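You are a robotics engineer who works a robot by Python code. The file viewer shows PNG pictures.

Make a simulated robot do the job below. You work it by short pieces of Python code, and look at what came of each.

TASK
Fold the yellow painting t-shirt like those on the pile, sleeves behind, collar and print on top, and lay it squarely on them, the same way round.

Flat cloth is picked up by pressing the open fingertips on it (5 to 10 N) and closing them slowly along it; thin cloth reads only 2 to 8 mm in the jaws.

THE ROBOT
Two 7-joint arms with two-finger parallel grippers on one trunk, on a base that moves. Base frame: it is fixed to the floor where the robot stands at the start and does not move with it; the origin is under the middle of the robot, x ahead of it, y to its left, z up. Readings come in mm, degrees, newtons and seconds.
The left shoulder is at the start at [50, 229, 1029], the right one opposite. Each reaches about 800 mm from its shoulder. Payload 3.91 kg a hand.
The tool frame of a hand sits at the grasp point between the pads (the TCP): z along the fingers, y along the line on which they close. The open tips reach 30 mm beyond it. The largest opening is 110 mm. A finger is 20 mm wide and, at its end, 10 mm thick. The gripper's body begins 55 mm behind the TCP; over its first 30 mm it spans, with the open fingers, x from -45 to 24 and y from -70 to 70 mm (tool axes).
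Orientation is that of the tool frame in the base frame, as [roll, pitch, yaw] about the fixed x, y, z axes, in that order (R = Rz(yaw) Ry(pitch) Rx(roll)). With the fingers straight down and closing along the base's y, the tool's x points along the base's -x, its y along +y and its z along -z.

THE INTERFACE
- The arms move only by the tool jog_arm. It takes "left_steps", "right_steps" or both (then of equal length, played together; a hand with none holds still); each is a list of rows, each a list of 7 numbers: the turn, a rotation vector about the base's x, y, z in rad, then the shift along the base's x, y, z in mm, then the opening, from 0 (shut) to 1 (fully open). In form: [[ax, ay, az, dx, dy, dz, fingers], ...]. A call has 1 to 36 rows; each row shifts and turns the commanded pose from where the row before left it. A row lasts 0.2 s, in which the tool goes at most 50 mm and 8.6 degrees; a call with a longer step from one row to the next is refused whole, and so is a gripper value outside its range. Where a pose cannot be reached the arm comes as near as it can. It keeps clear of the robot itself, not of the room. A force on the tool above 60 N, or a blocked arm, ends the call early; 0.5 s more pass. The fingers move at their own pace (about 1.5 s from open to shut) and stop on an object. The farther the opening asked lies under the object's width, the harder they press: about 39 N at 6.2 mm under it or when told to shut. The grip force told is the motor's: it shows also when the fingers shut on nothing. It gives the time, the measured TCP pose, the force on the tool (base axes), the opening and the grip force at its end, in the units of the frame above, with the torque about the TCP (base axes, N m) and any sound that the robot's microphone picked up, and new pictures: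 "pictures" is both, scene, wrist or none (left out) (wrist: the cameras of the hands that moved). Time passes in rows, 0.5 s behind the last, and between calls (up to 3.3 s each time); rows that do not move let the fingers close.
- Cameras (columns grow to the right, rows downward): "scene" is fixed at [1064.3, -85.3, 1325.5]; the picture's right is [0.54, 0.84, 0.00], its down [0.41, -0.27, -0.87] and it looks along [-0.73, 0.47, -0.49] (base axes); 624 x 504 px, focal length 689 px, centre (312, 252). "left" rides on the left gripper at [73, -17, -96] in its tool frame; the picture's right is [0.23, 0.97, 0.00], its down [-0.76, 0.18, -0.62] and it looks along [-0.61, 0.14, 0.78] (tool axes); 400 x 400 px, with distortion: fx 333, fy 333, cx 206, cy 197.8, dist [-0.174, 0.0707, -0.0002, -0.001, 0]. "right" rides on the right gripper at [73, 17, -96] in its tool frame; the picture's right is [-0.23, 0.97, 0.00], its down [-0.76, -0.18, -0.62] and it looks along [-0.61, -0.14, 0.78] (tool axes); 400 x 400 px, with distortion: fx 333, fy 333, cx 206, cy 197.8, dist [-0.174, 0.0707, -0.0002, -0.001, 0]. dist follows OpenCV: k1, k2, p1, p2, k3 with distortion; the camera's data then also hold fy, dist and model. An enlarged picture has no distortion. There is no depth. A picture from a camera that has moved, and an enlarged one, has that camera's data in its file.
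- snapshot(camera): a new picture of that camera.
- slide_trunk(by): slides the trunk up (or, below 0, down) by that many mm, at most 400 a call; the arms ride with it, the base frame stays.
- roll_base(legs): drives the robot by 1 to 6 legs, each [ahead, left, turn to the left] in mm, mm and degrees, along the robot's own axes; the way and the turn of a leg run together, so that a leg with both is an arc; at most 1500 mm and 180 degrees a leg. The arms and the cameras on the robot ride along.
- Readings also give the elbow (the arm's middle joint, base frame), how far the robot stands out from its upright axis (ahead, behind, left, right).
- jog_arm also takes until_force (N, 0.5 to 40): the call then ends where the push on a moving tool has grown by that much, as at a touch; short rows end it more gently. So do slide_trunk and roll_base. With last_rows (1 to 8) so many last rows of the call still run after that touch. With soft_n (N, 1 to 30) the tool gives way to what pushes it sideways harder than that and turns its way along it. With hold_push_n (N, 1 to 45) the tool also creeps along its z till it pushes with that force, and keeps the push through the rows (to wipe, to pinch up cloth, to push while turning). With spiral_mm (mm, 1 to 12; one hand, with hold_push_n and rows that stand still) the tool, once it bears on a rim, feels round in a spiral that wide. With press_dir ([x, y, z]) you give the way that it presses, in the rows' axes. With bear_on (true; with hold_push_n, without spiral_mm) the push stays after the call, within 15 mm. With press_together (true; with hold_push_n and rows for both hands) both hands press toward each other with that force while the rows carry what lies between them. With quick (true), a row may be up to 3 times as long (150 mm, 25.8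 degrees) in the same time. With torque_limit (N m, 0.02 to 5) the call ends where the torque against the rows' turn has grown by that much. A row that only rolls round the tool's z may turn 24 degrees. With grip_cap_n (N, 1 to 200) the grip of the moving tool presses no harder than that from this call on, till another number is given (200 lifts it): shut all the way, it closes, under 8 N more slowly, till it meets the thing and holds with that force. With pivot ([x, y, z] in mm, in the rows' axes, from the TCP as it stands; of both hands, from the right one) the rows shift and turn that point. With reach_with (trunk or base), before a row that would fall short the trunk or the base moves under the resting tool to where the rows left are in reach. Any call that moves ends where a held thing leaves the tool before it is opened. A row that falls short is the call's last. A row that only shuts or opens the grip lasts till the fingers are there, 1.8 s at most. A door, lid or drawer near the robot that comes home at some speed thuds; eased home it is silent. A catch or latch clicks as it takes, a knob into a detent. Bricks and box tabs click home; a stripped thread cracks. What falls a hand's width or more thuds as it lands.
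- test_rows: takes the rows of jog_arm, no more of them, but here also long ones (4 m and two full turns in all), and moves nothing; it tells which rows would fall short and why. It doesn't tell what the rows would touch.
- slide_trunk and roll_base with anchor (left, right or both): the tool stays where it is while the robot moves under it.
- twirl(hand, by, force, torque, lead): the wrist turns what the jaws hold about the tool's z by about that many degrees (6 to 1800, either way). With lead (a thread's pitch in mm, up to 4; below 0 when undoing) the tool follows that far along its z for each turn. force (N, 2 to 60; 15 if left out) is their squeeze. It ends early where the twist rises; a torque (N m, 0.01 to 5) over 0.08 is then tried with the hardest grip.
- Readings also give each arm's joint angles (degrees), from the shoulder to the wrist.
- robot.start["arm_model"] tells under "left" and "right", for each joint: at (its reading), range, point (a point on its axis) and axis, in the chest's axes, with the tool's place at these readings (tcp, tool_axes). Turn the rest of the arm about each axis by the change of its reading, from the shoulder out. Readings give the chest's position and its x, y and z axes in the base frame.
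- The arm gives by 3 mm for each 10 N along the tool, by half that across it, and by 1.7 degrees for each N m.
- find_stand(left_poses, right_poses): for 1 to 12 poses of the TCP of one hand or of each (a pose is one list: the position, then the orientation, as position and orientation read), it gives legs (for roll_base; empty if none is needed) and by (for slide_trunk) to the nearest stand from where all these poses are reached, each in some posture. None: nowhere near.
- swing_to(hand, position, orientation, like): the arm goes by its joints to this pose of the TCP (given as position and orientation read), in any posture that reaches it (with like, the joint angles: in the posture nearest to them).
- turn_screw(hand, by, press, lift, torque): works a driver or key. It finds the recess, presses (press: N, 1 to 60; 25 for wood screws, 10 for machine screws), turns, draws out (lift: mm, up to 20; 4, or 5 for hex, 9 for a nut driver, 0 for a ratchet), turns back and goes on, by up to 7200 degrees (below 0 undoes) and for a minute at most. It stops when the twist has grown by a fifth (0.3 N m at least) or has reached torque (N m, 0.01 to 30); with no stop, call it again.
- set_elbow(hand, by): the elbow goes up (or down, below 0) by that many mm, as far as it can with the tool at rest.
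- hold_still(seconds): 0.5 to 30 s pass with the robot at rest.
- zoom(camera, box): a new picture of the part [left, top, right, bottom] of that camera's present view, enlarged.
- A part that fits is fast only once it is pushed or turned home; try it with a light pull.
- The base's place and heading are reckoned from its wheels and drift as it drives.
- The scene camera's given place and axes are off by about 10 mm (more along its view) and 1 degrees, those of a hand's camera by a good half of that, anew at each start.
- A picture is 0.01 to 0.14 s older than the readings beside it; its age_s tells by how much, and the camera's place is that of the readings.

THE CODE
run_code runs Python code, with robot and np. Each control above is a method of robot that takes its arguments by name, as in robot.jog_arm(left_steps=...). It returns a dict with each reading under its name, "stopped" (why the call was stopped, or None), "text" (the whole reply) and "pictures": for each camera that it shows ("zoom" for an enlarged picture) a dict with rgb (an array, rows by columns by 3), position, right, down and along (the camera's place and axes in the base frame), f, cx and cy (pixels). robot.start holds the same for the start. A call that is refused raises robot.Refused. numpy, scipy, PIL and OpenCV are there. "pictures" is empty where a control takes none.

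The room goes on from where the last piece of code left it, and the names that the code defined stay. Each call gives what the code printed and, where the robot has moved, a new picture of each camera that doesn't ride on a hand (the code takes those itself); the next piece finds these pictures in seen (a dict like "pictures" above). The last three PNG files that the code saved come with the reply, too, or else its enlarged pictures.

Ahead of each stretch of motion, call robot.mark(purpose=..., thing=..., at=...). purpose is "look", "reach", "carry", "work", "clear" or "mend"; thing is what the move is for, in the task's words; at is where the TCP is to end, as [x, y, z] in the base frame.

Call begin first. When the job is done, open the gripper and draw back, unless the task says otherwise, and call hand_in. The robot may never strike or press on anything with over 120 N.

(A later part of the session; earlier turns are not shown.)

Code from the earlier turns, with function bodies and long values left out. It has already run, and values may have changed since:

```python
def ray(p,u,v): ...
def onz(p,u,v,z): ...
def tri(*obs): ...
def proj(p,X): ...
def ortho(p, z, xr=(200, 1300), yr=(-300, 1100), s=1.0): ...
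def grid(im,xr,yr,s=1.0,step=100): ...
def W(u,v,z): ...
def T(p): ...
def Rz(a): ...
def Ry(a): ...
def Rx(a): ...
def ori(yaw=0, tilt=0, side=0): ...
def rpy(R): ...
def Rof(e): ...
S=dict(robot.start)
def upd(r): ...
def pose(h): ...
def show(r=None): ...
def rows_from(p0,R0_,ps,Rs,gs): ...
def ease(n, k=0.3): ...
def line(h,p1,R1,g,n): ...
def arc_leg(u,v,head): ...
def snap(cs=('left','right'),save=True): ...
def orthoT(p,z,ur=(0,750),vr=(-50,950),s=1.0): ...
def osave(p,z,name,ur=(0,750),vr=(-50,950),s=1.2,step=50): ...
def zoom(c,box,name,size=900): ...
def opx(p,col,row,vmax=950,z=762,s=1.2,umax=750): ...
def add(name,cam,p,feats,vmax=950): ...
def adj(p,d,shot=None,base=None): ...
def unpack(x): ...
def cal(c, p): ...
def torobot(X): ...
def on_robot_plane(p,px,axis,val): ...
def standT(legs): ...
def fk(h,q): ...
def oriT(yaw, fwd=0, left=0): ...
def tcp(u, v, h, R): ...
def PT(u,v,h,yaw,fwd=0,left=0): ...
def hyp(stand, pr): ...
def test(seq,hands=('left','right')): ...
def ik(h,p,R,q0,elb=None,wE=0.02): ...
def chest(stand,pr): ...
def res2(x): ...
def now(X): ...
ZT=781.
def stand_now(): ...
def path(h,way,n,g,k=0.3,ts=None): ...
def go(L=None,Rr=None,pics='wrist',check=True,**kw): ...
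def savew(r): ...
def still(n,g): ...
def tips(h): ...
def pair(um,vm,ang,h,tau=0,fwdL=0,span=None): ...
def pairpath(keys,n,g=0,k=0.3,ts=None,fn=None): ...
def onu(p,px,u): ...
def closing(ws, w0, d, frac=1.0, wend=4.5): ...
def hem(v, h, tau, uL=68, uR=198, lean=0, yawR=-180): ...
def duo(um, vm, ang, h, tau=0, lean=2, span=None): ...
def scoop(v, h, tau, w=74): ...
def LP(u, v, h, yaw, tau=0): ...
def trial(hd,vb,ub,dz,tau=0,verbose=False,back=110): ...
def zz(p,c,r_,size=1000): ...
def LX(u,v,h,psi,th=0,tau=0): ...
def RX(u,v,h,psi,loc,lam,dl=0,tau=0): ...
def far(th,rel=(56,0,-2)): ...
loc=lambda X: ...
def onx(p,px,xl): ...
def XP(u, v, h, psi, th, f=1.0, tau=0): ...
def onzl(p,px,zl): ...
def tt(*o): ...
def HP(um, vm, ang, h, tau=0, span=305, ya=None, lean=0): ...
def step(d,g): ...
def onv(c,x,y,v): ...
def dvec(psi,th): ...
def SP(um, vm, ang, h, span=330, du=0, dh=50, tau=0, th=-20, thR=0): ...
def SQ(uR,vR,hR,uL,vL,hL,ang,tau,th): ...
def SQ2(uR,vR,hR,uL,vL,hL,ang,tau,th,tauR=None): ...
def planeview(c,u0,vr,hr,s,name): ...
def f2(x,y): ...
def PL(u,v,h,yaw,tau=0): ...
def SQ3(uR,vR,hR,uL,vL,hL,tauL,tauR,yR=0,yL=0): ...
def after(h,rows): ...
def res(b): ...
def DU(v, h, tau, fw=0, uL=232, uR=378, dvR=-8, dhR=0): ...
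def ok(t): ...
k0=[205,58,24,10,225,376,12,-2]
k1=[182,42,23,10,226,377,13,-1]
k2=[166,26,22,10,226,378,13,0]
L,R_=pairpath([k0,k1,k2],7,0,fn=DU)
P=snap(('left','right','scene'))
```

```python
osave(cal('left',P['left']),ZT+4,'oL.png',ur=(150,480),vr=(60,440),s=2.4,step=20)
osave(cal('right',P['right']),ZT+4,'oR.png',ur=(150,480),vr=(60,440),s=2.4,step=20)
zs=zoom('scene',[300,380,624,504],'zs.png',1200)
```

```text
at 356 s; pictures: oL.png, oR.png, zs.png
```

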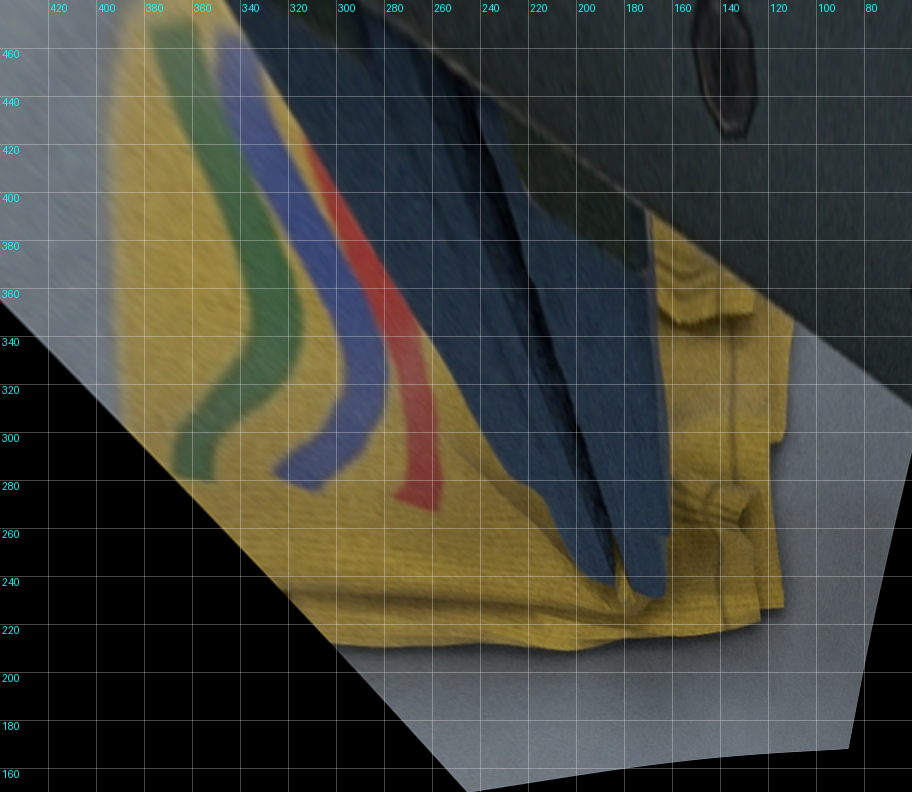

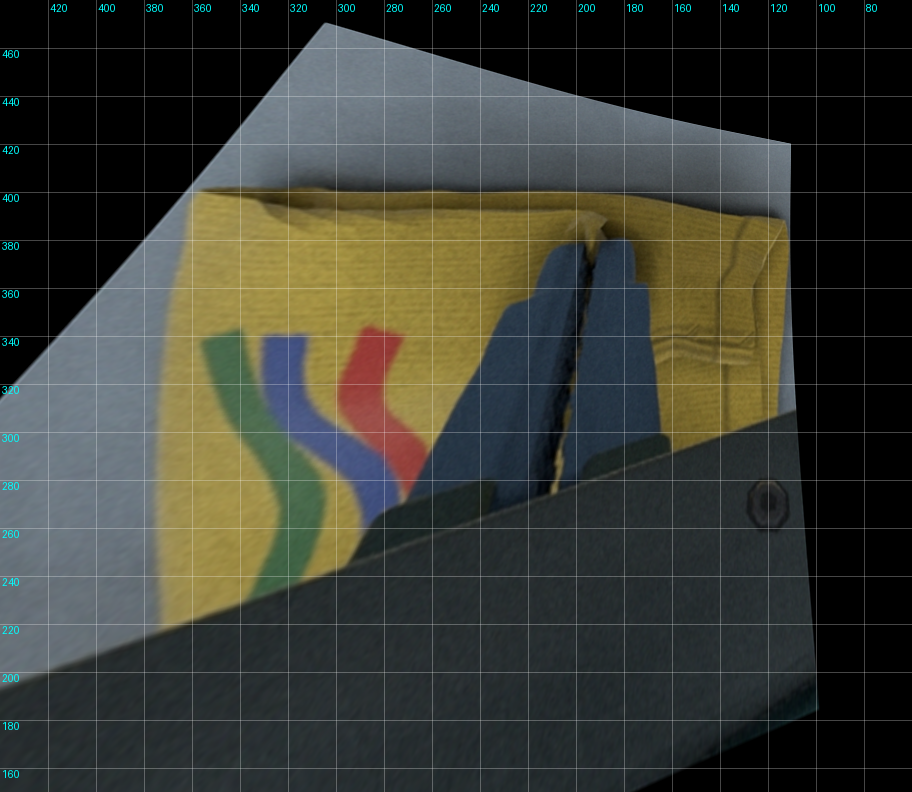

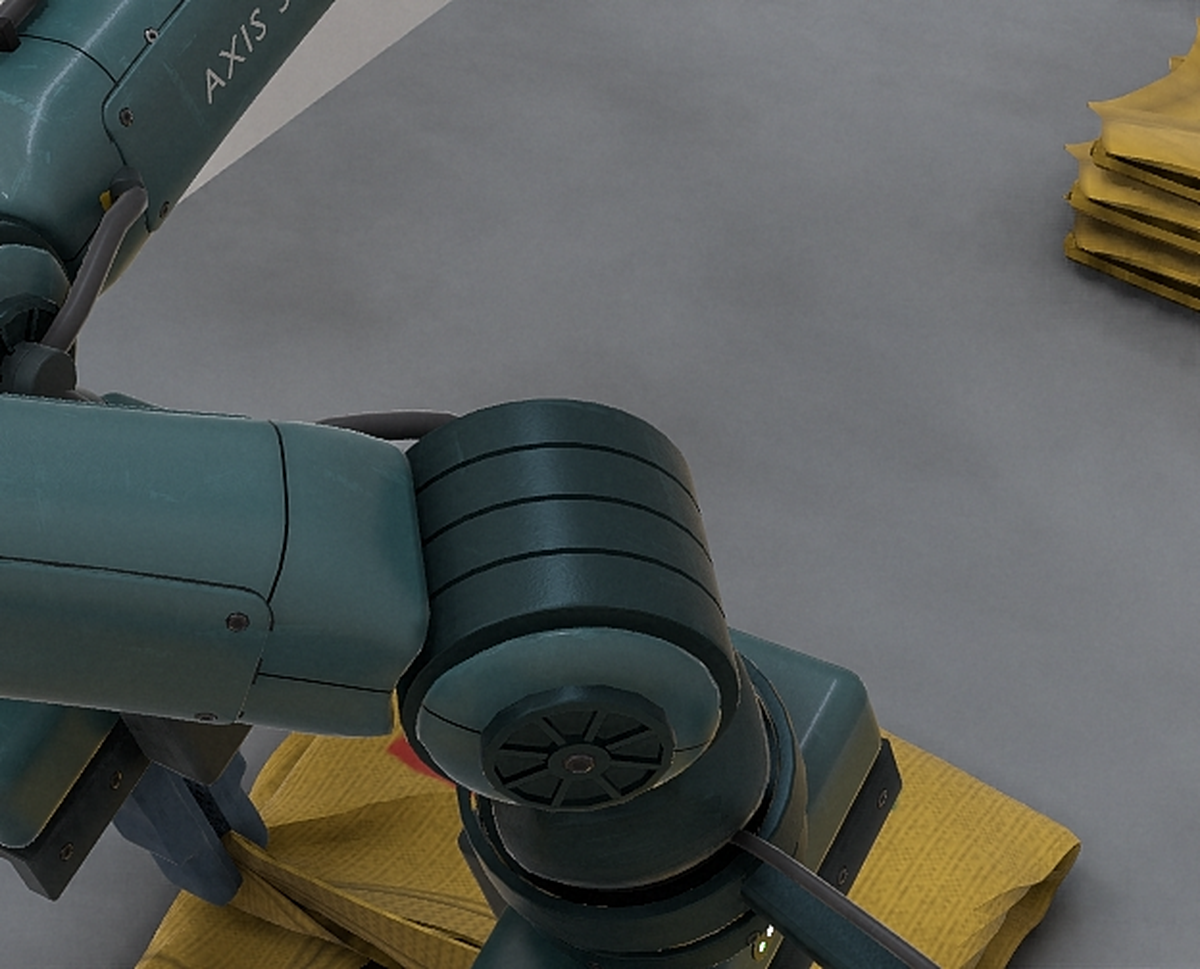

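View /workdir/runs/start0/pv.png

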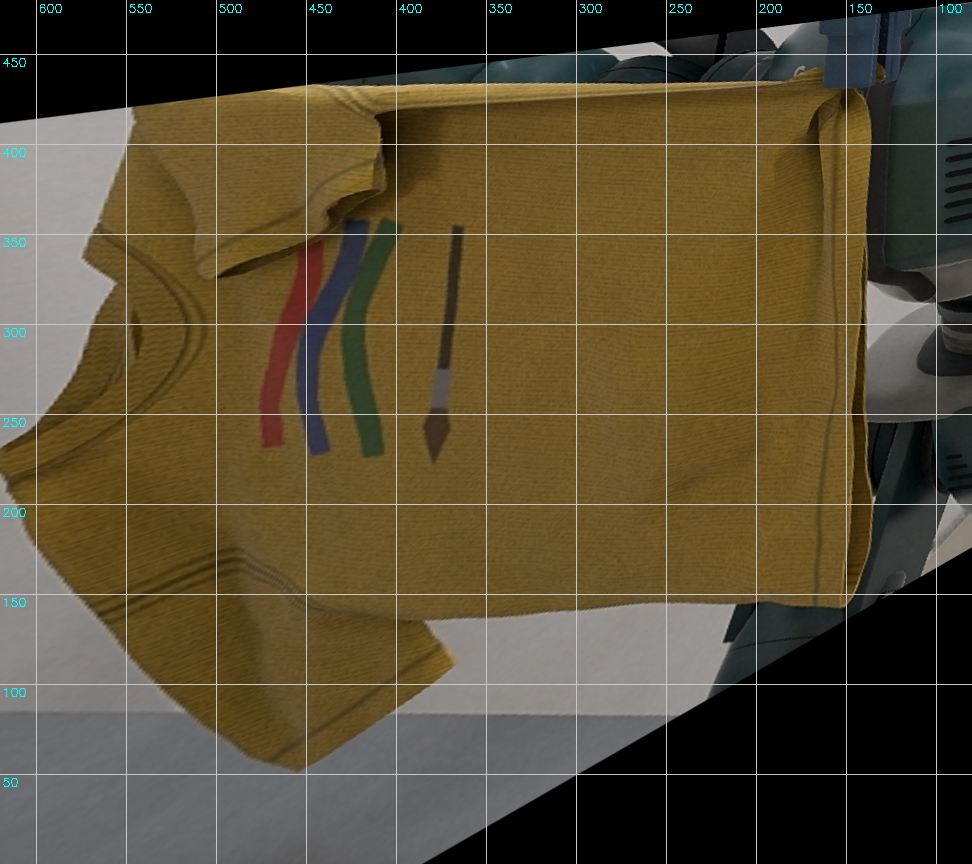

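View /workdir/runs/start0/zp.png

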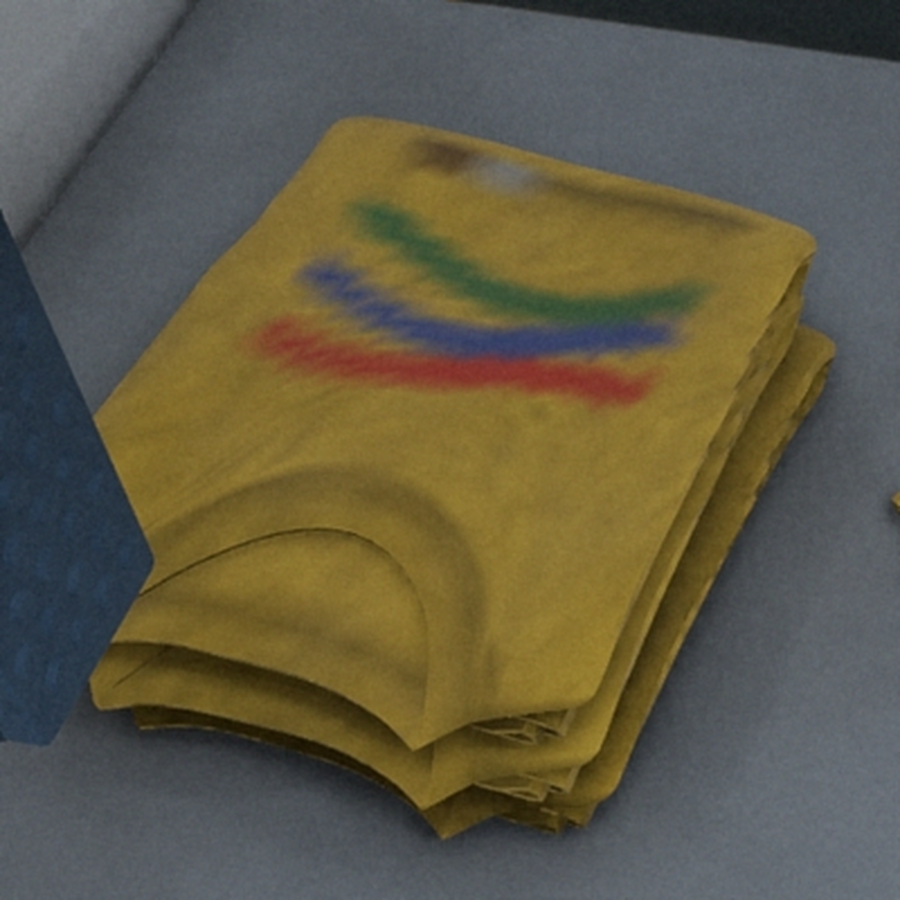

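View /workdir/runs/start0/o_left.png

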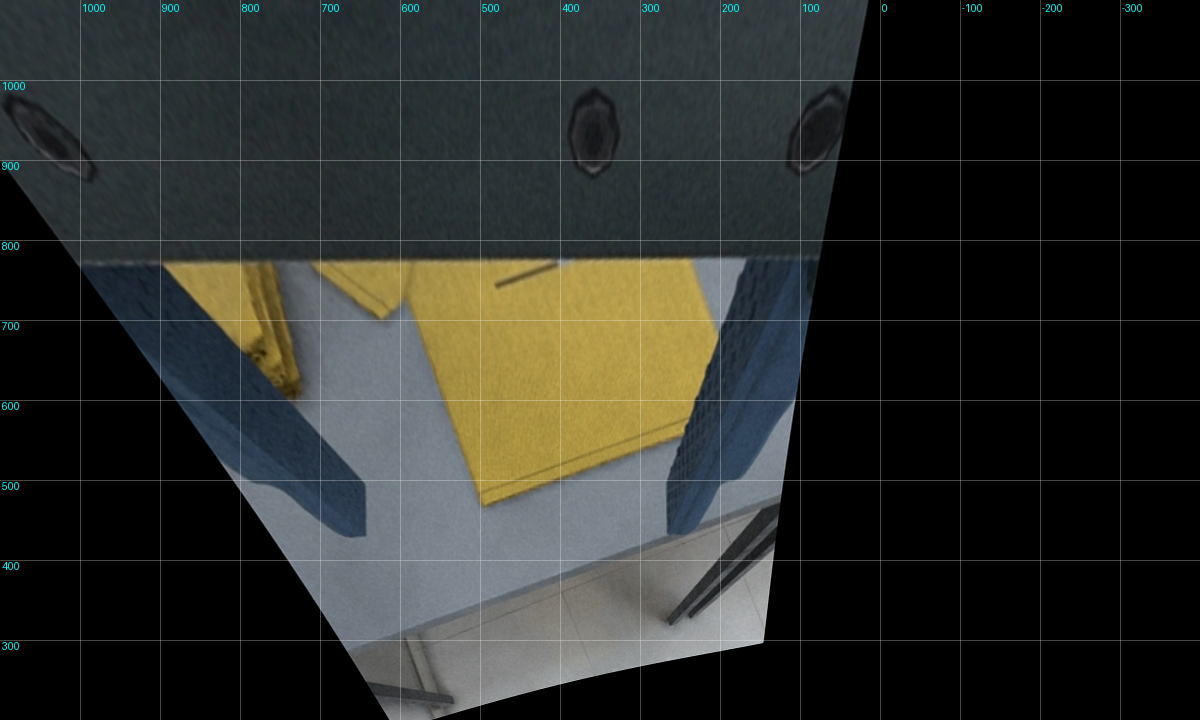

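```python
k0=[166,26,22,10,226,378,13,0];k1=[172,70,20,10,226,378,13,0];k2=[166,125,16,10,226,378,12,0]
ks=[k1,k2,[148,86,12,10,226,378,12,0],[132,26,8,10,226,378,12,0],[100,24,0,10,226,378,12,0]]
st=stand_now()
print(test([(st,*DU(*k)) for k in ks]))
robot.mark(purpose='work',thing='yellow painting t-shirt',at=[float(x) for x in DU(*k2)[0][0]])
L,R_=pairpath([k0,k1,k2],8,0,fn=DU)
r=go(L,R_,pics=None)
P=snap(('left','right','scene'))
print(tips('left'),tips('right'))
```

```text
every row is in reach
left max step [16.1  1.2] start off [-0.3 -0.1  0.1]
right max step [16.1  1.2] start off [ 0.1 -0.   0. ]
stopped: None t 358.4
left T [221.5 158.4 934.6] rpy [ 163.5    9.4 -163.2] F [0.7, 0.1, -0.3] w 3.1 g 38.8 elbowT [ 167.1  403.3 1155.1] q [97.7, -11.1, -99.8, 73.0, 90.6, -97.6, 88.2]
right T [372.7 170.2 934.5] rpy [-163.6   -9.5   16.7] F [-0.1, 0.5, -0.2] w 2.8 g 39.4 elbowT [ 106.1  -71.4 1116.9] q [90.0, 22.3, -90.6, 71.9, -84.6, 71.2, 43.3]
base [231.1, 217.1, 12.9] [-197.7  298.2    0. ] chest [232.8, 215.2, 1117.7] out [660.0, 300.0, 300.0, 390.0]
["left joints allow a turn about the tool's z of: [260.0, -80.0]", "right joints allow a turn about the tool's z of: [130.0, -210.0]", 'stops so far: 1']
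[226.6 166.6 125.2] [377.8 178.4 125.1]
at 359 s; pictures: scene, left.png, right.png, scene.png
```

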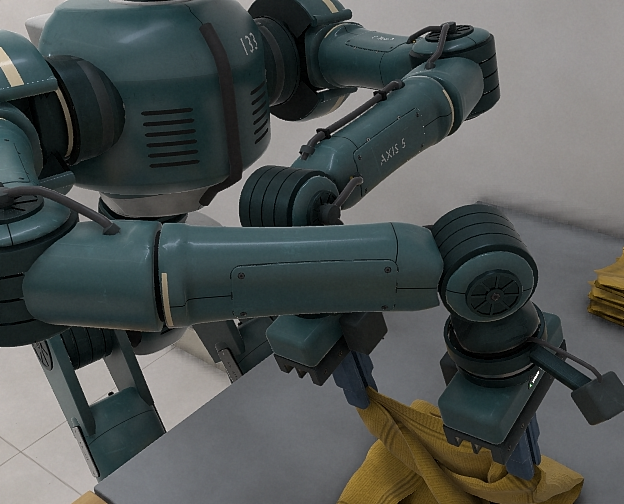

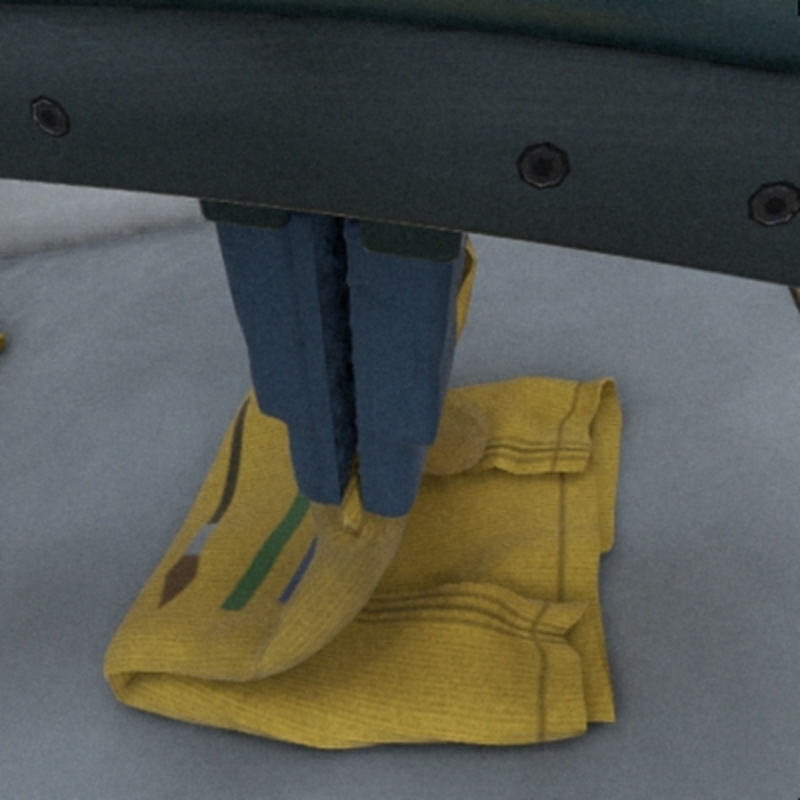

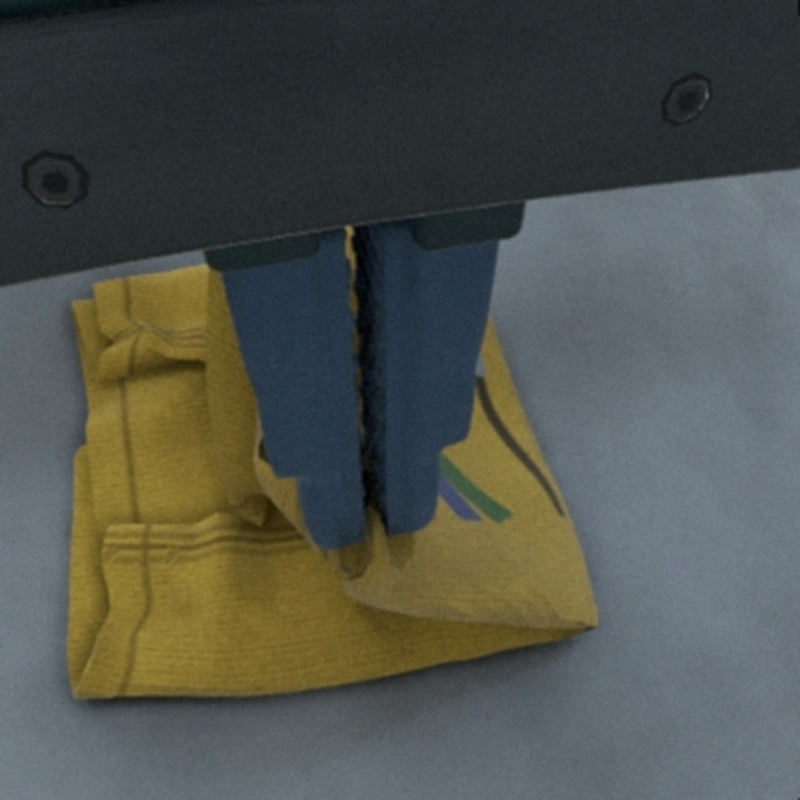

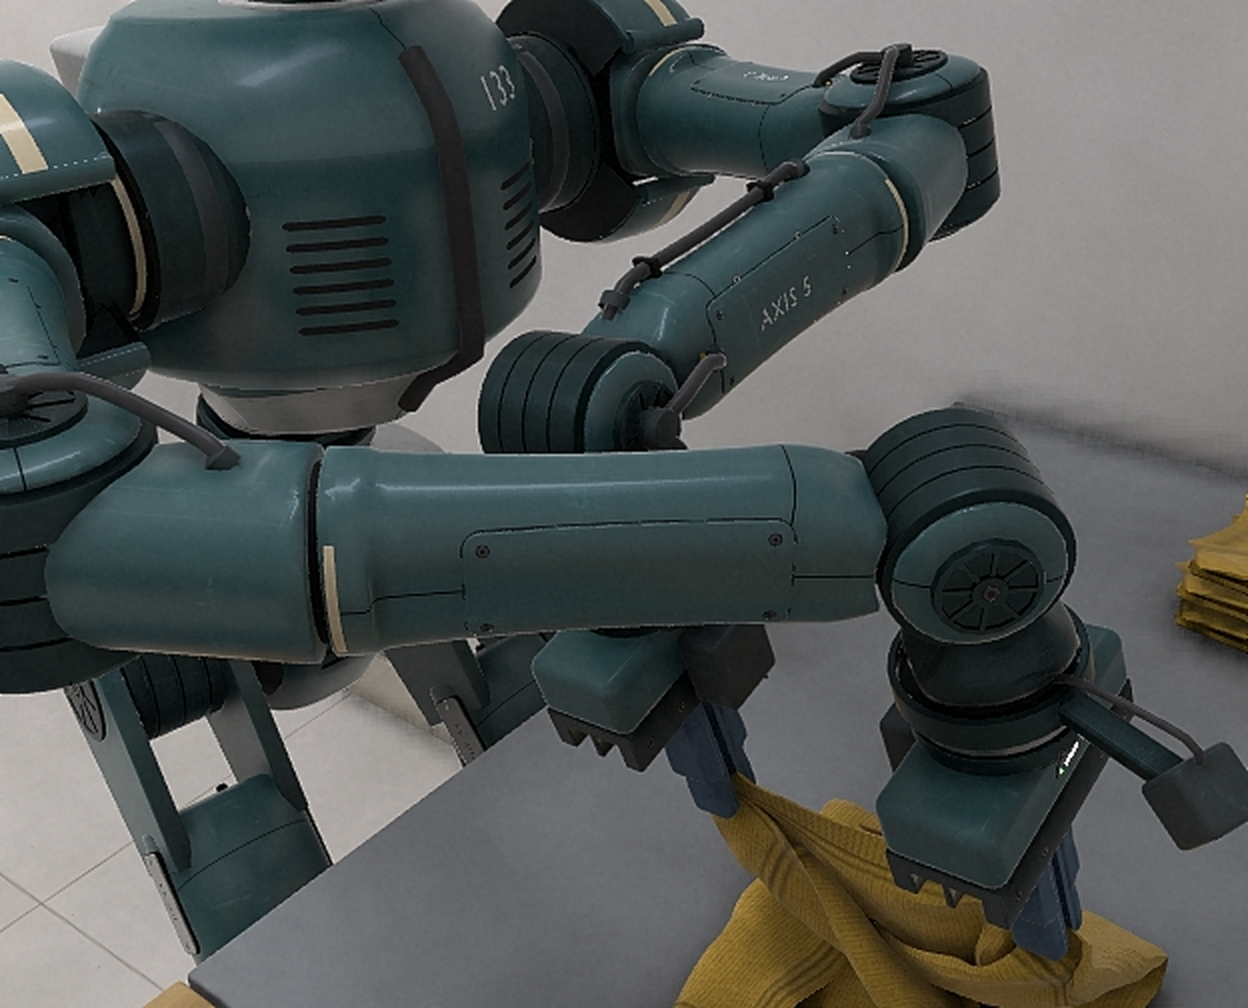

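```python
osave(cal('left',P['left']),ZT+6,'oL.png',ur=(150,480),vr=(60,440),s=2.4,step=20)
osave(cal('right',P['right']),ZT+6,'oR.png',ur=(150,480),vr=(60,440),s=2.4,step=20)
zs=zoom('scene',[330,364,610,504],'zs.png',1200)
print(T(P['left']['position']),T(P['right']['position']))
```

```text
[ 133.5  119.9 1008.8] [ 426.9  125.  1032.8]
at 359 s; pictures: oL.png, oR.png, zs.png
```

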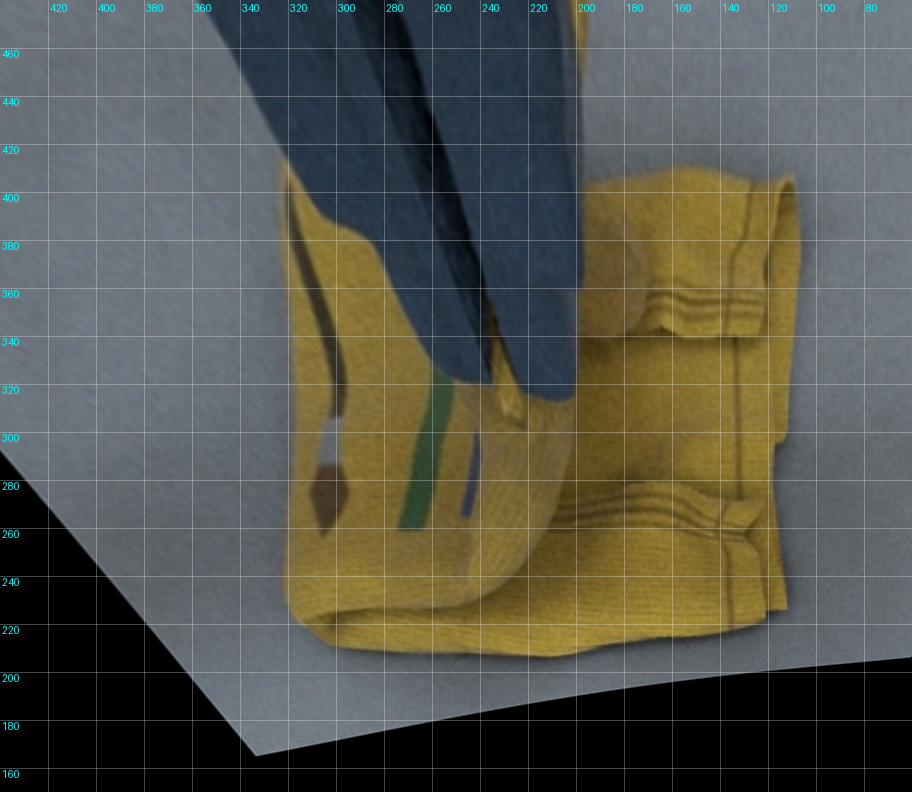

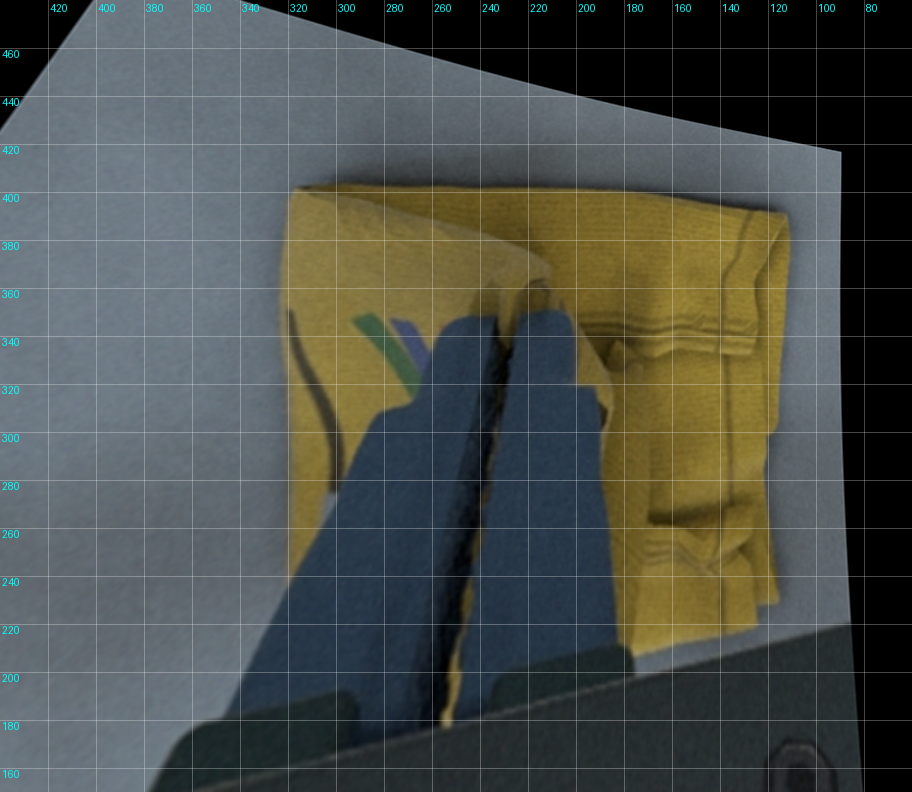

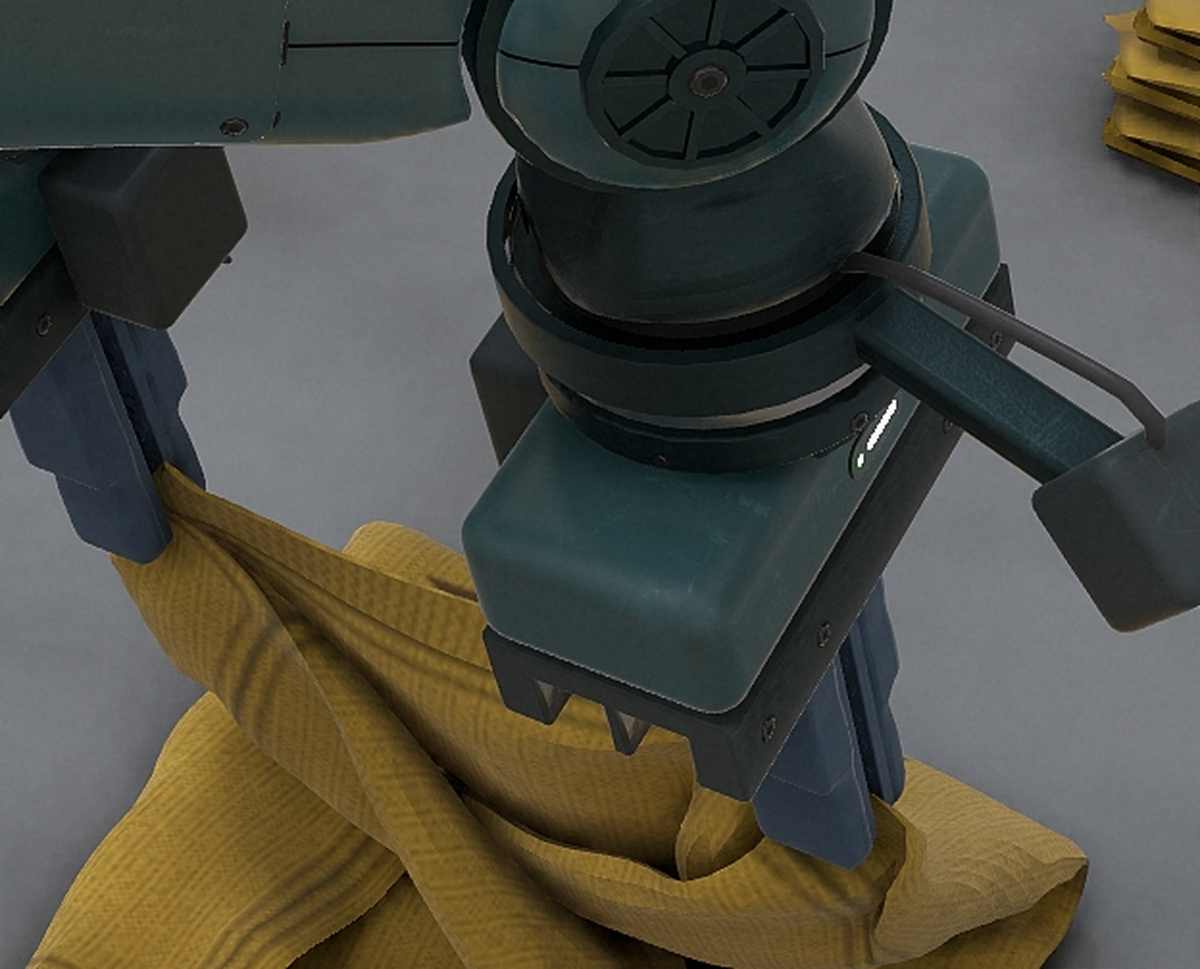

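```python
k0=[166,125,16,10,226,378,12,0];k1=[140,78,14,10,226,379,12,0];k2=[127,45,13,10,226,380,11,0];k3=[124,26,12,10,226,380,11,0]
ks=[k1,k2,k3,[95,24,2,10,226,378,12,0]]
print(test([(st,*DU(*k)) for k in ks]))
robot.mark(purpose='work',thing='yellow painting t-shirt',at=[float(x) for x in DU(*k3)[0][0]])
L,R_=pairpath([k0,k1,k2,k3],10,0,fn=DU)
r=go(L,R_,pics=None)
P=snap(('left','right','scene'))
print(tips('left'),tips('right'))
```

```text
every row is in reach
left max step [13.7  0.6] start off [0.5 0.7 0.2]
right max step [13.7  0.6] start off [-0.2  0.2  0.1]
stopped: None t 361.3
left T [220.6 117.5 835.2] rpy [ 168.     9.8 -162.8] F [1.0, 0.1, 0.6] w 3.1 g 39.1 elbowT [ 151.8  368.4 1094. ] q [86.3, -18.3, -106.3, 61.8, 83.3, -86.3, 87.4]
right T [374.2 128.7 835.6] rpy [-167.8   -9.7   17.5] F [0.0, 0.2, 0.6] w 2.8 g 38.9 elbowT [  99.5  -78.6 1074.9] q [81.8, 23.9, -95.1, 68.6, -90.7, 64.2, 38.5]
base [231.1, 217.1, 12.9] [-197.7  298.2    0. ] chest [232.8, 214.9, 1118.6] out [670.0, 300.0, 300.0, 400.0]
["left joints allow a turn about the tool's z of: [260.0, -80.0]", "right joints allow a turn about the tool's z of: [130.0, -210.0]", 'stops so far: 1']
[225.8 123.5  25.3] [379.4 134.8  25.7]
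at 361 s; pictures: scene, left.png, right.png, scene.png
```

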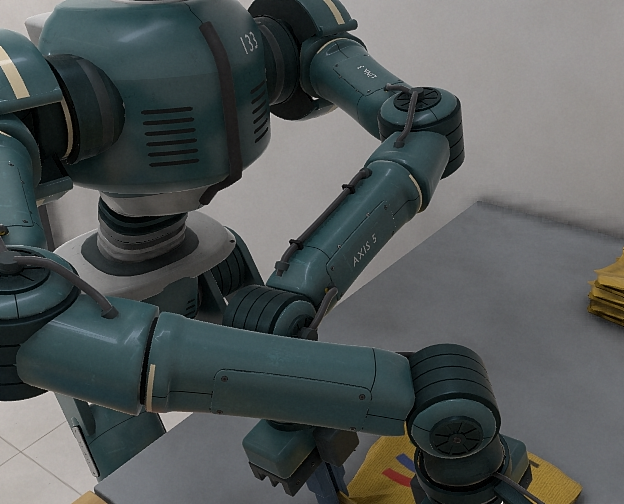

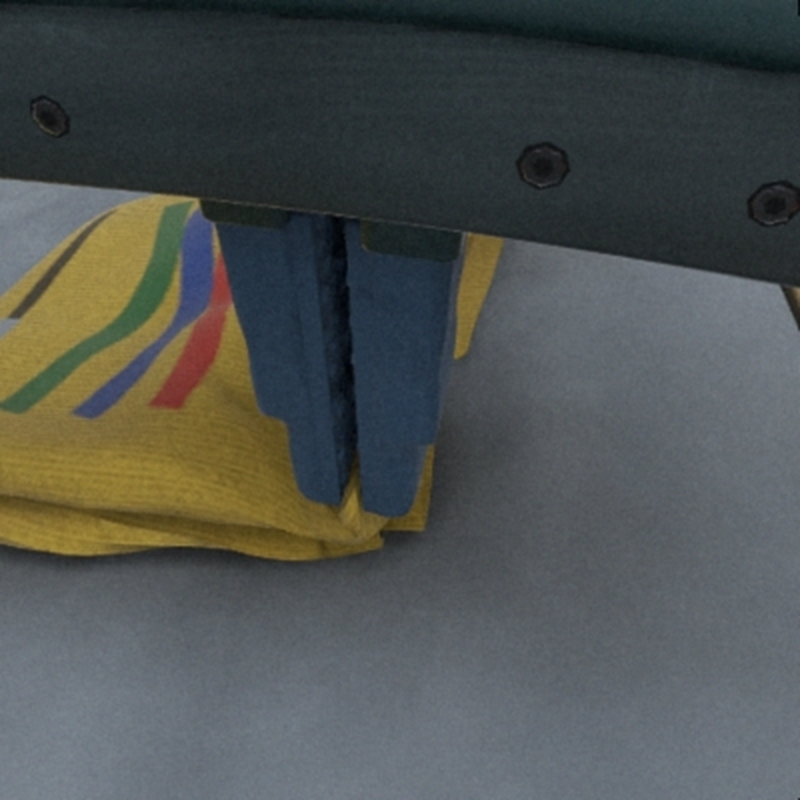

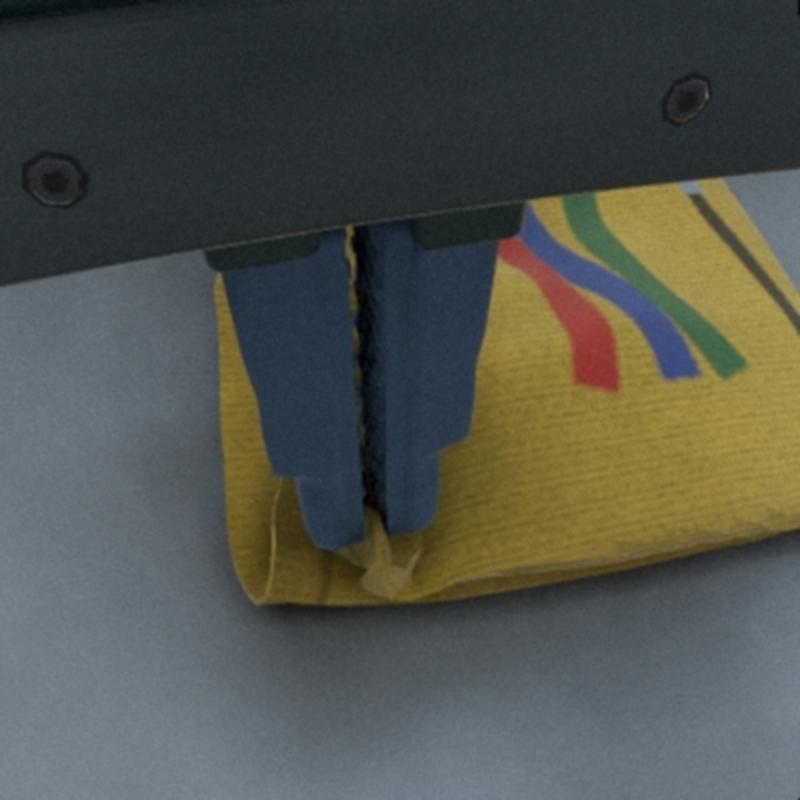

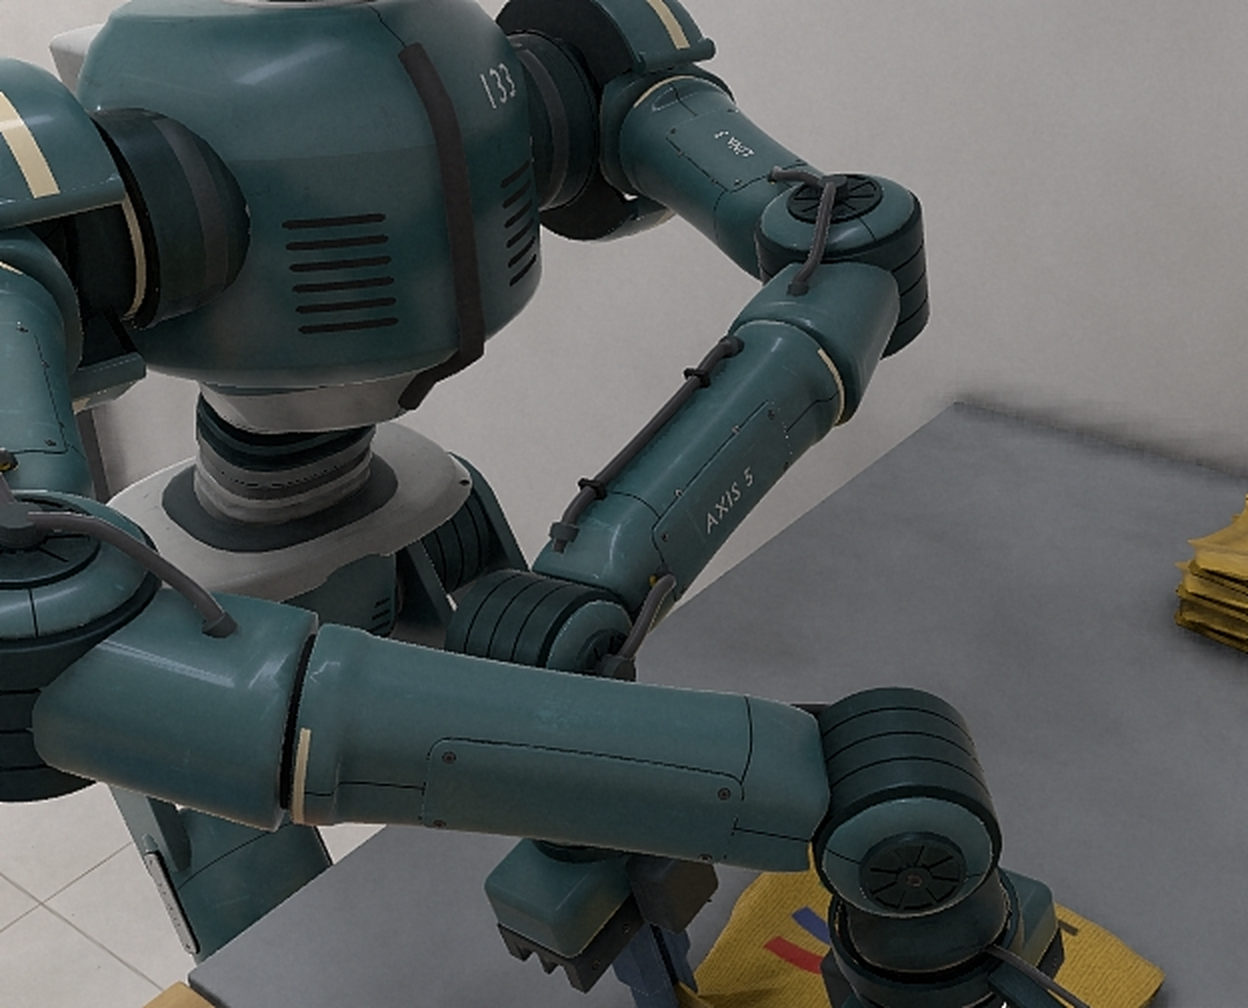

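```python
import types
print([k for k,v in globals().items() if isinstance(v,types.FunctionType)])
print(robot.start['arm_model']['left'])
for k,v in S.items():
    if k not in('text','pictures'): print(k,v)
```

```text
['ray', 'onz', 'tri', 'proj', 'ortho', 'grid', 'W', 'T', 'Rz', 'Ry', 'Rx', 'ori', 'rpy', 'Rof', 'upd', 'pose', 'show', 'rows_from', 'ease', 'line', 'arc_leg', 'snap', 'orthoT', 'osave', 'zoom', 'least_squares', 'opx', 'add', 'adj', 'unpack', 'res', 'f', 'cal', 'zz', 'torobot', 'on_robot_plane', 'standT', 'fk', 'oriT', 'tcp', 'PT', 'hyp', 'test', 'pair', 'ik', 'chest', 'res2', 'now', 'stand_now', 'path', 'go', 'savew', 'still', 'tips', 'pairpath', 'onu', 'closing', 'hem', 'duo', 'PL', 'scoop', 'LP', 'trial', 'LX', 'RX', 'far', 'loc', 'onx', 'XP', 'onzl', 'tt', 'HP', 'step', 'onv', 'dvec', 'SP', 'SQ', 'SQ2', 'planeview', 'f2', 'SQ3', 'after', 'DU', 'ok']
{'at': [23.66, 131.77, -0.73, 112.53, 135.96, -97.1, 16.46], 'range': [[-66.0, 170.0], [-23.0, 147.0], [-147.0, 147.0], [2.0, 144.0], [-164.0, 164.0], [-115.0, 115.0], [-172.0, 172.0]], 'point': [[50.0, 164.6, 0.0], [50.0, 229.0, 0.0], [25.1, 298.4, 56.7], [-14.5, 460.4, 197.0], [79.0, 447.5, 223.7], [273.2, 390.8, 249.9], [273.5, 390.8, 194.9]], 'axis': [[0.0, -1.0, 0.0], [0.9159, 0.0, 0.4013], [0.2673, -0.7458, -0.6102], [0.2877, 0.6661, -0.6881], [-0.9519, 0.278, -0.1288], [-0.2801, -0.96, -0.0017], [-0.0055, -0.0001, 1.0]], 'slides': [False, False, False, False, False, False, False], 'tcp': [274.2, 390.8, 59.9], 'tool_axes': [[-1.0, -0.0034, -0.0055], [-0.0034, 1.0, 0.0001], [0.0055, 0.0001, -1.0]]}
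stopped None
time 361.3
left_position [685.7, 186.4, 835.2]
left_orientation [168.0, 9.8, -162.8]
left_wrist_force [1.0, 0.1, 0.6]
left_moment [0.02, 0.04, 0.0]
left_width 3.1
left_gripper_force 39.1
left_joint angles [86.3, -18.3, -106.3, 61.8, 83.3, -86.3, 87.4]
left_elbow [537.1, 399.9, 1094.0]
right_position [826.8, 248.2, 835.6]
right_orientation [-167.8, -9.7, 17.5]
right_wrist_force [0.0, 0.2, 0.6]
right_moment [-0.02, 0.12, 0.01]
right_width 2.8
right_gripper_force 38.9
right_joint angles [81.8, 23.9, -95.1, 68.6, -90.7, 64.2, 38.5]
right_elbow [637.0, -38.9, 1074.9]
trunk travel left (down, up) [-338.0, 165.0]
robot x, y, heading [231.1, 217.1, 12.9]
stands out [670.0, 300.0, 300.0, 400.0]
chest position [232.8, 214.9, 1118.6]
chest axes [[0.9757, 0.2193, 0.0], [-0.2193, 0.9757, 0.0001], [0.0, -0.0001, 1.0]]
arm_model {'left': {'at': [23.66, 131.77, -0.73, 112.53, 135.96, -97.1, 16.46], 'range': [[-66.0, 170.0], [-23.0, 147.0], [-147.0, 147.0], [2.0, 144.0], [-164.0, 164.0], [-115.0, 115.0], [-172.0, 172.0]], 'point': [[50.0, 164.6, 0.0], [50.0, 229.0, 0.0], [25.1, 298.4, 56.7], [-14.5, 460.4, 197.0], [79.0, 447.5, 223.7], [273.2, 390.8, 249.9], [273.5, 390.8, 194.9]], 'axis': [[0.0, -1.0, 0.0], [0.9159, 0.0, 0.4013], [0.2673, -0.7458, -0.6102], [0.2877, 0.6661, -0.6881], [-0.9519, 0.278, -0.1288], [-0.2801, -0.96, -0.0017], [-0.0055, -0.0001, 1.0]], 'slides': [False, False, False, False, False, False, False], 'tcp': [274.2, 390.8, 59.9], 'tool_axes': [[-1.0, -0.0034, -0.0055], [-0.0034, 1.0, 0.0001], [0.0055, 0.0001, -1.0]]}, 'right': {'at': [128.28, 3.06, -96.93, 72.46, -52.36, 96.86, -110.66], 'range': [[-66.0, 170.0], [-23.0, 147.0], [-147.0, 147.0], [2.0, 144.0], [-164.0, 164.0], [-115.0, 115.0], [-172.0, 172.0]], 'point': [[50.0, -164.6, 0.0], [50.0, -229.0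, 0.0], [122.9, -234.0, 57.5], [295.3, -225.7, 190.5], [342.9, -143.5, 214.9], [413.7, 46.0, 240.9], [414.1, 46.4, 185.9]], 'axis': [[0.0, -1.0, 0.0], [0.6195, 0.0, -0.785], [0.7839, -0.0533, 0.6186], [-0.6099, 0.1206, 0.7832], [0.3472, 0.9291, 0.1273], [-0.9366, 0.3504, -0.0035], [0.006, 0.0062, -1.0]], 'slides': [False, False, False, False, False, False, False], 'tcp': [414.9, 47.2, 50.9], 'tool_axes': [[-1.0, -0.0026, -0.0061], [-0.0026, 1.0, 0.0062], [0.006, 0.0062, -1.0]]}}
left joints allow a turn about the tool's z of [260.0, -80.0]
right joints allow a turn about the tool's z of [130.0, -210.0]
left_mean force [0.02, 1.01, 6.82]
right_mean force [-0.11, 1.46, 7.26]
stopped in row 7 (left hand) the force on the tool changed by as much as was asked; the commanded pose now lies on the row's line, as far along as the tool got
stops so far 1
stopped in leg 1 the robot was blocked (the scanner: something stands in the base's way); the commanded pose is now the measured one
at 361 s; pictures: none, as the robot has not moved
```

```python
k0=[124,26,12,10,226,380,11,0];k1=[103,29,6,10,226,380,11,0]
robot.mark(purpose='clear',thing='yellow painting t-shirt',at=[float(x) for x in DU(*k1)[0][0]])
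gs=[x/110 for x in (8,16,24,32,38,42)]
L,R_=pairpath([k0,k1],6,gs,fn=DU)
r=go(L,R_,pics=None)
P=snap(('left','right','scene'))
print(tips('left'),tips('right'))
```

```text
left max step [3.8 1.2] start off [-0.1 -0.4 -0.7]
right max step [3.8 1.3] start off [-0.5 -0.4 -0.3]
stopped: None t 362.8
left T [220.3 100.2 839.9] rpy [ 174.    10.  -161.5] F [-0.1, 0.0, -0.5] w 41.6 g 0.1 elbowT [ 154.   371.8 1092.9] q [86.0, -17.5, -104.1, 62.8, 82.0, -82.4, 88.8]
right T [374.7 110.8 839.1] rpy [-174.2  -10.    18.2] F [0.3, 0.7, 0.3] w 42.0 g 0.1 elbowT [ 100.7  -78.2 1085.1] q [83.9, 23.7, -97.6, 69.2, -93.9, 67.2, 40.6]
base [231.1, 217.1, 12.9] [-197.7  298.2    0. ] chest [232.8, 215.0, 1118.6] out [670.0, 300.0, 300.0, 400.0]
["left joints allow a turn about the tool's z of: [260.0, -80.0]", "right joints allow a turn about the tool's z of: [130.0, -210.0]", 'stops so far: 1']
[225.5 103.3  29.5] [379.9 113.7  28.7]
at 363 s; pictures: scene, left.png, right.png, scene.png
```

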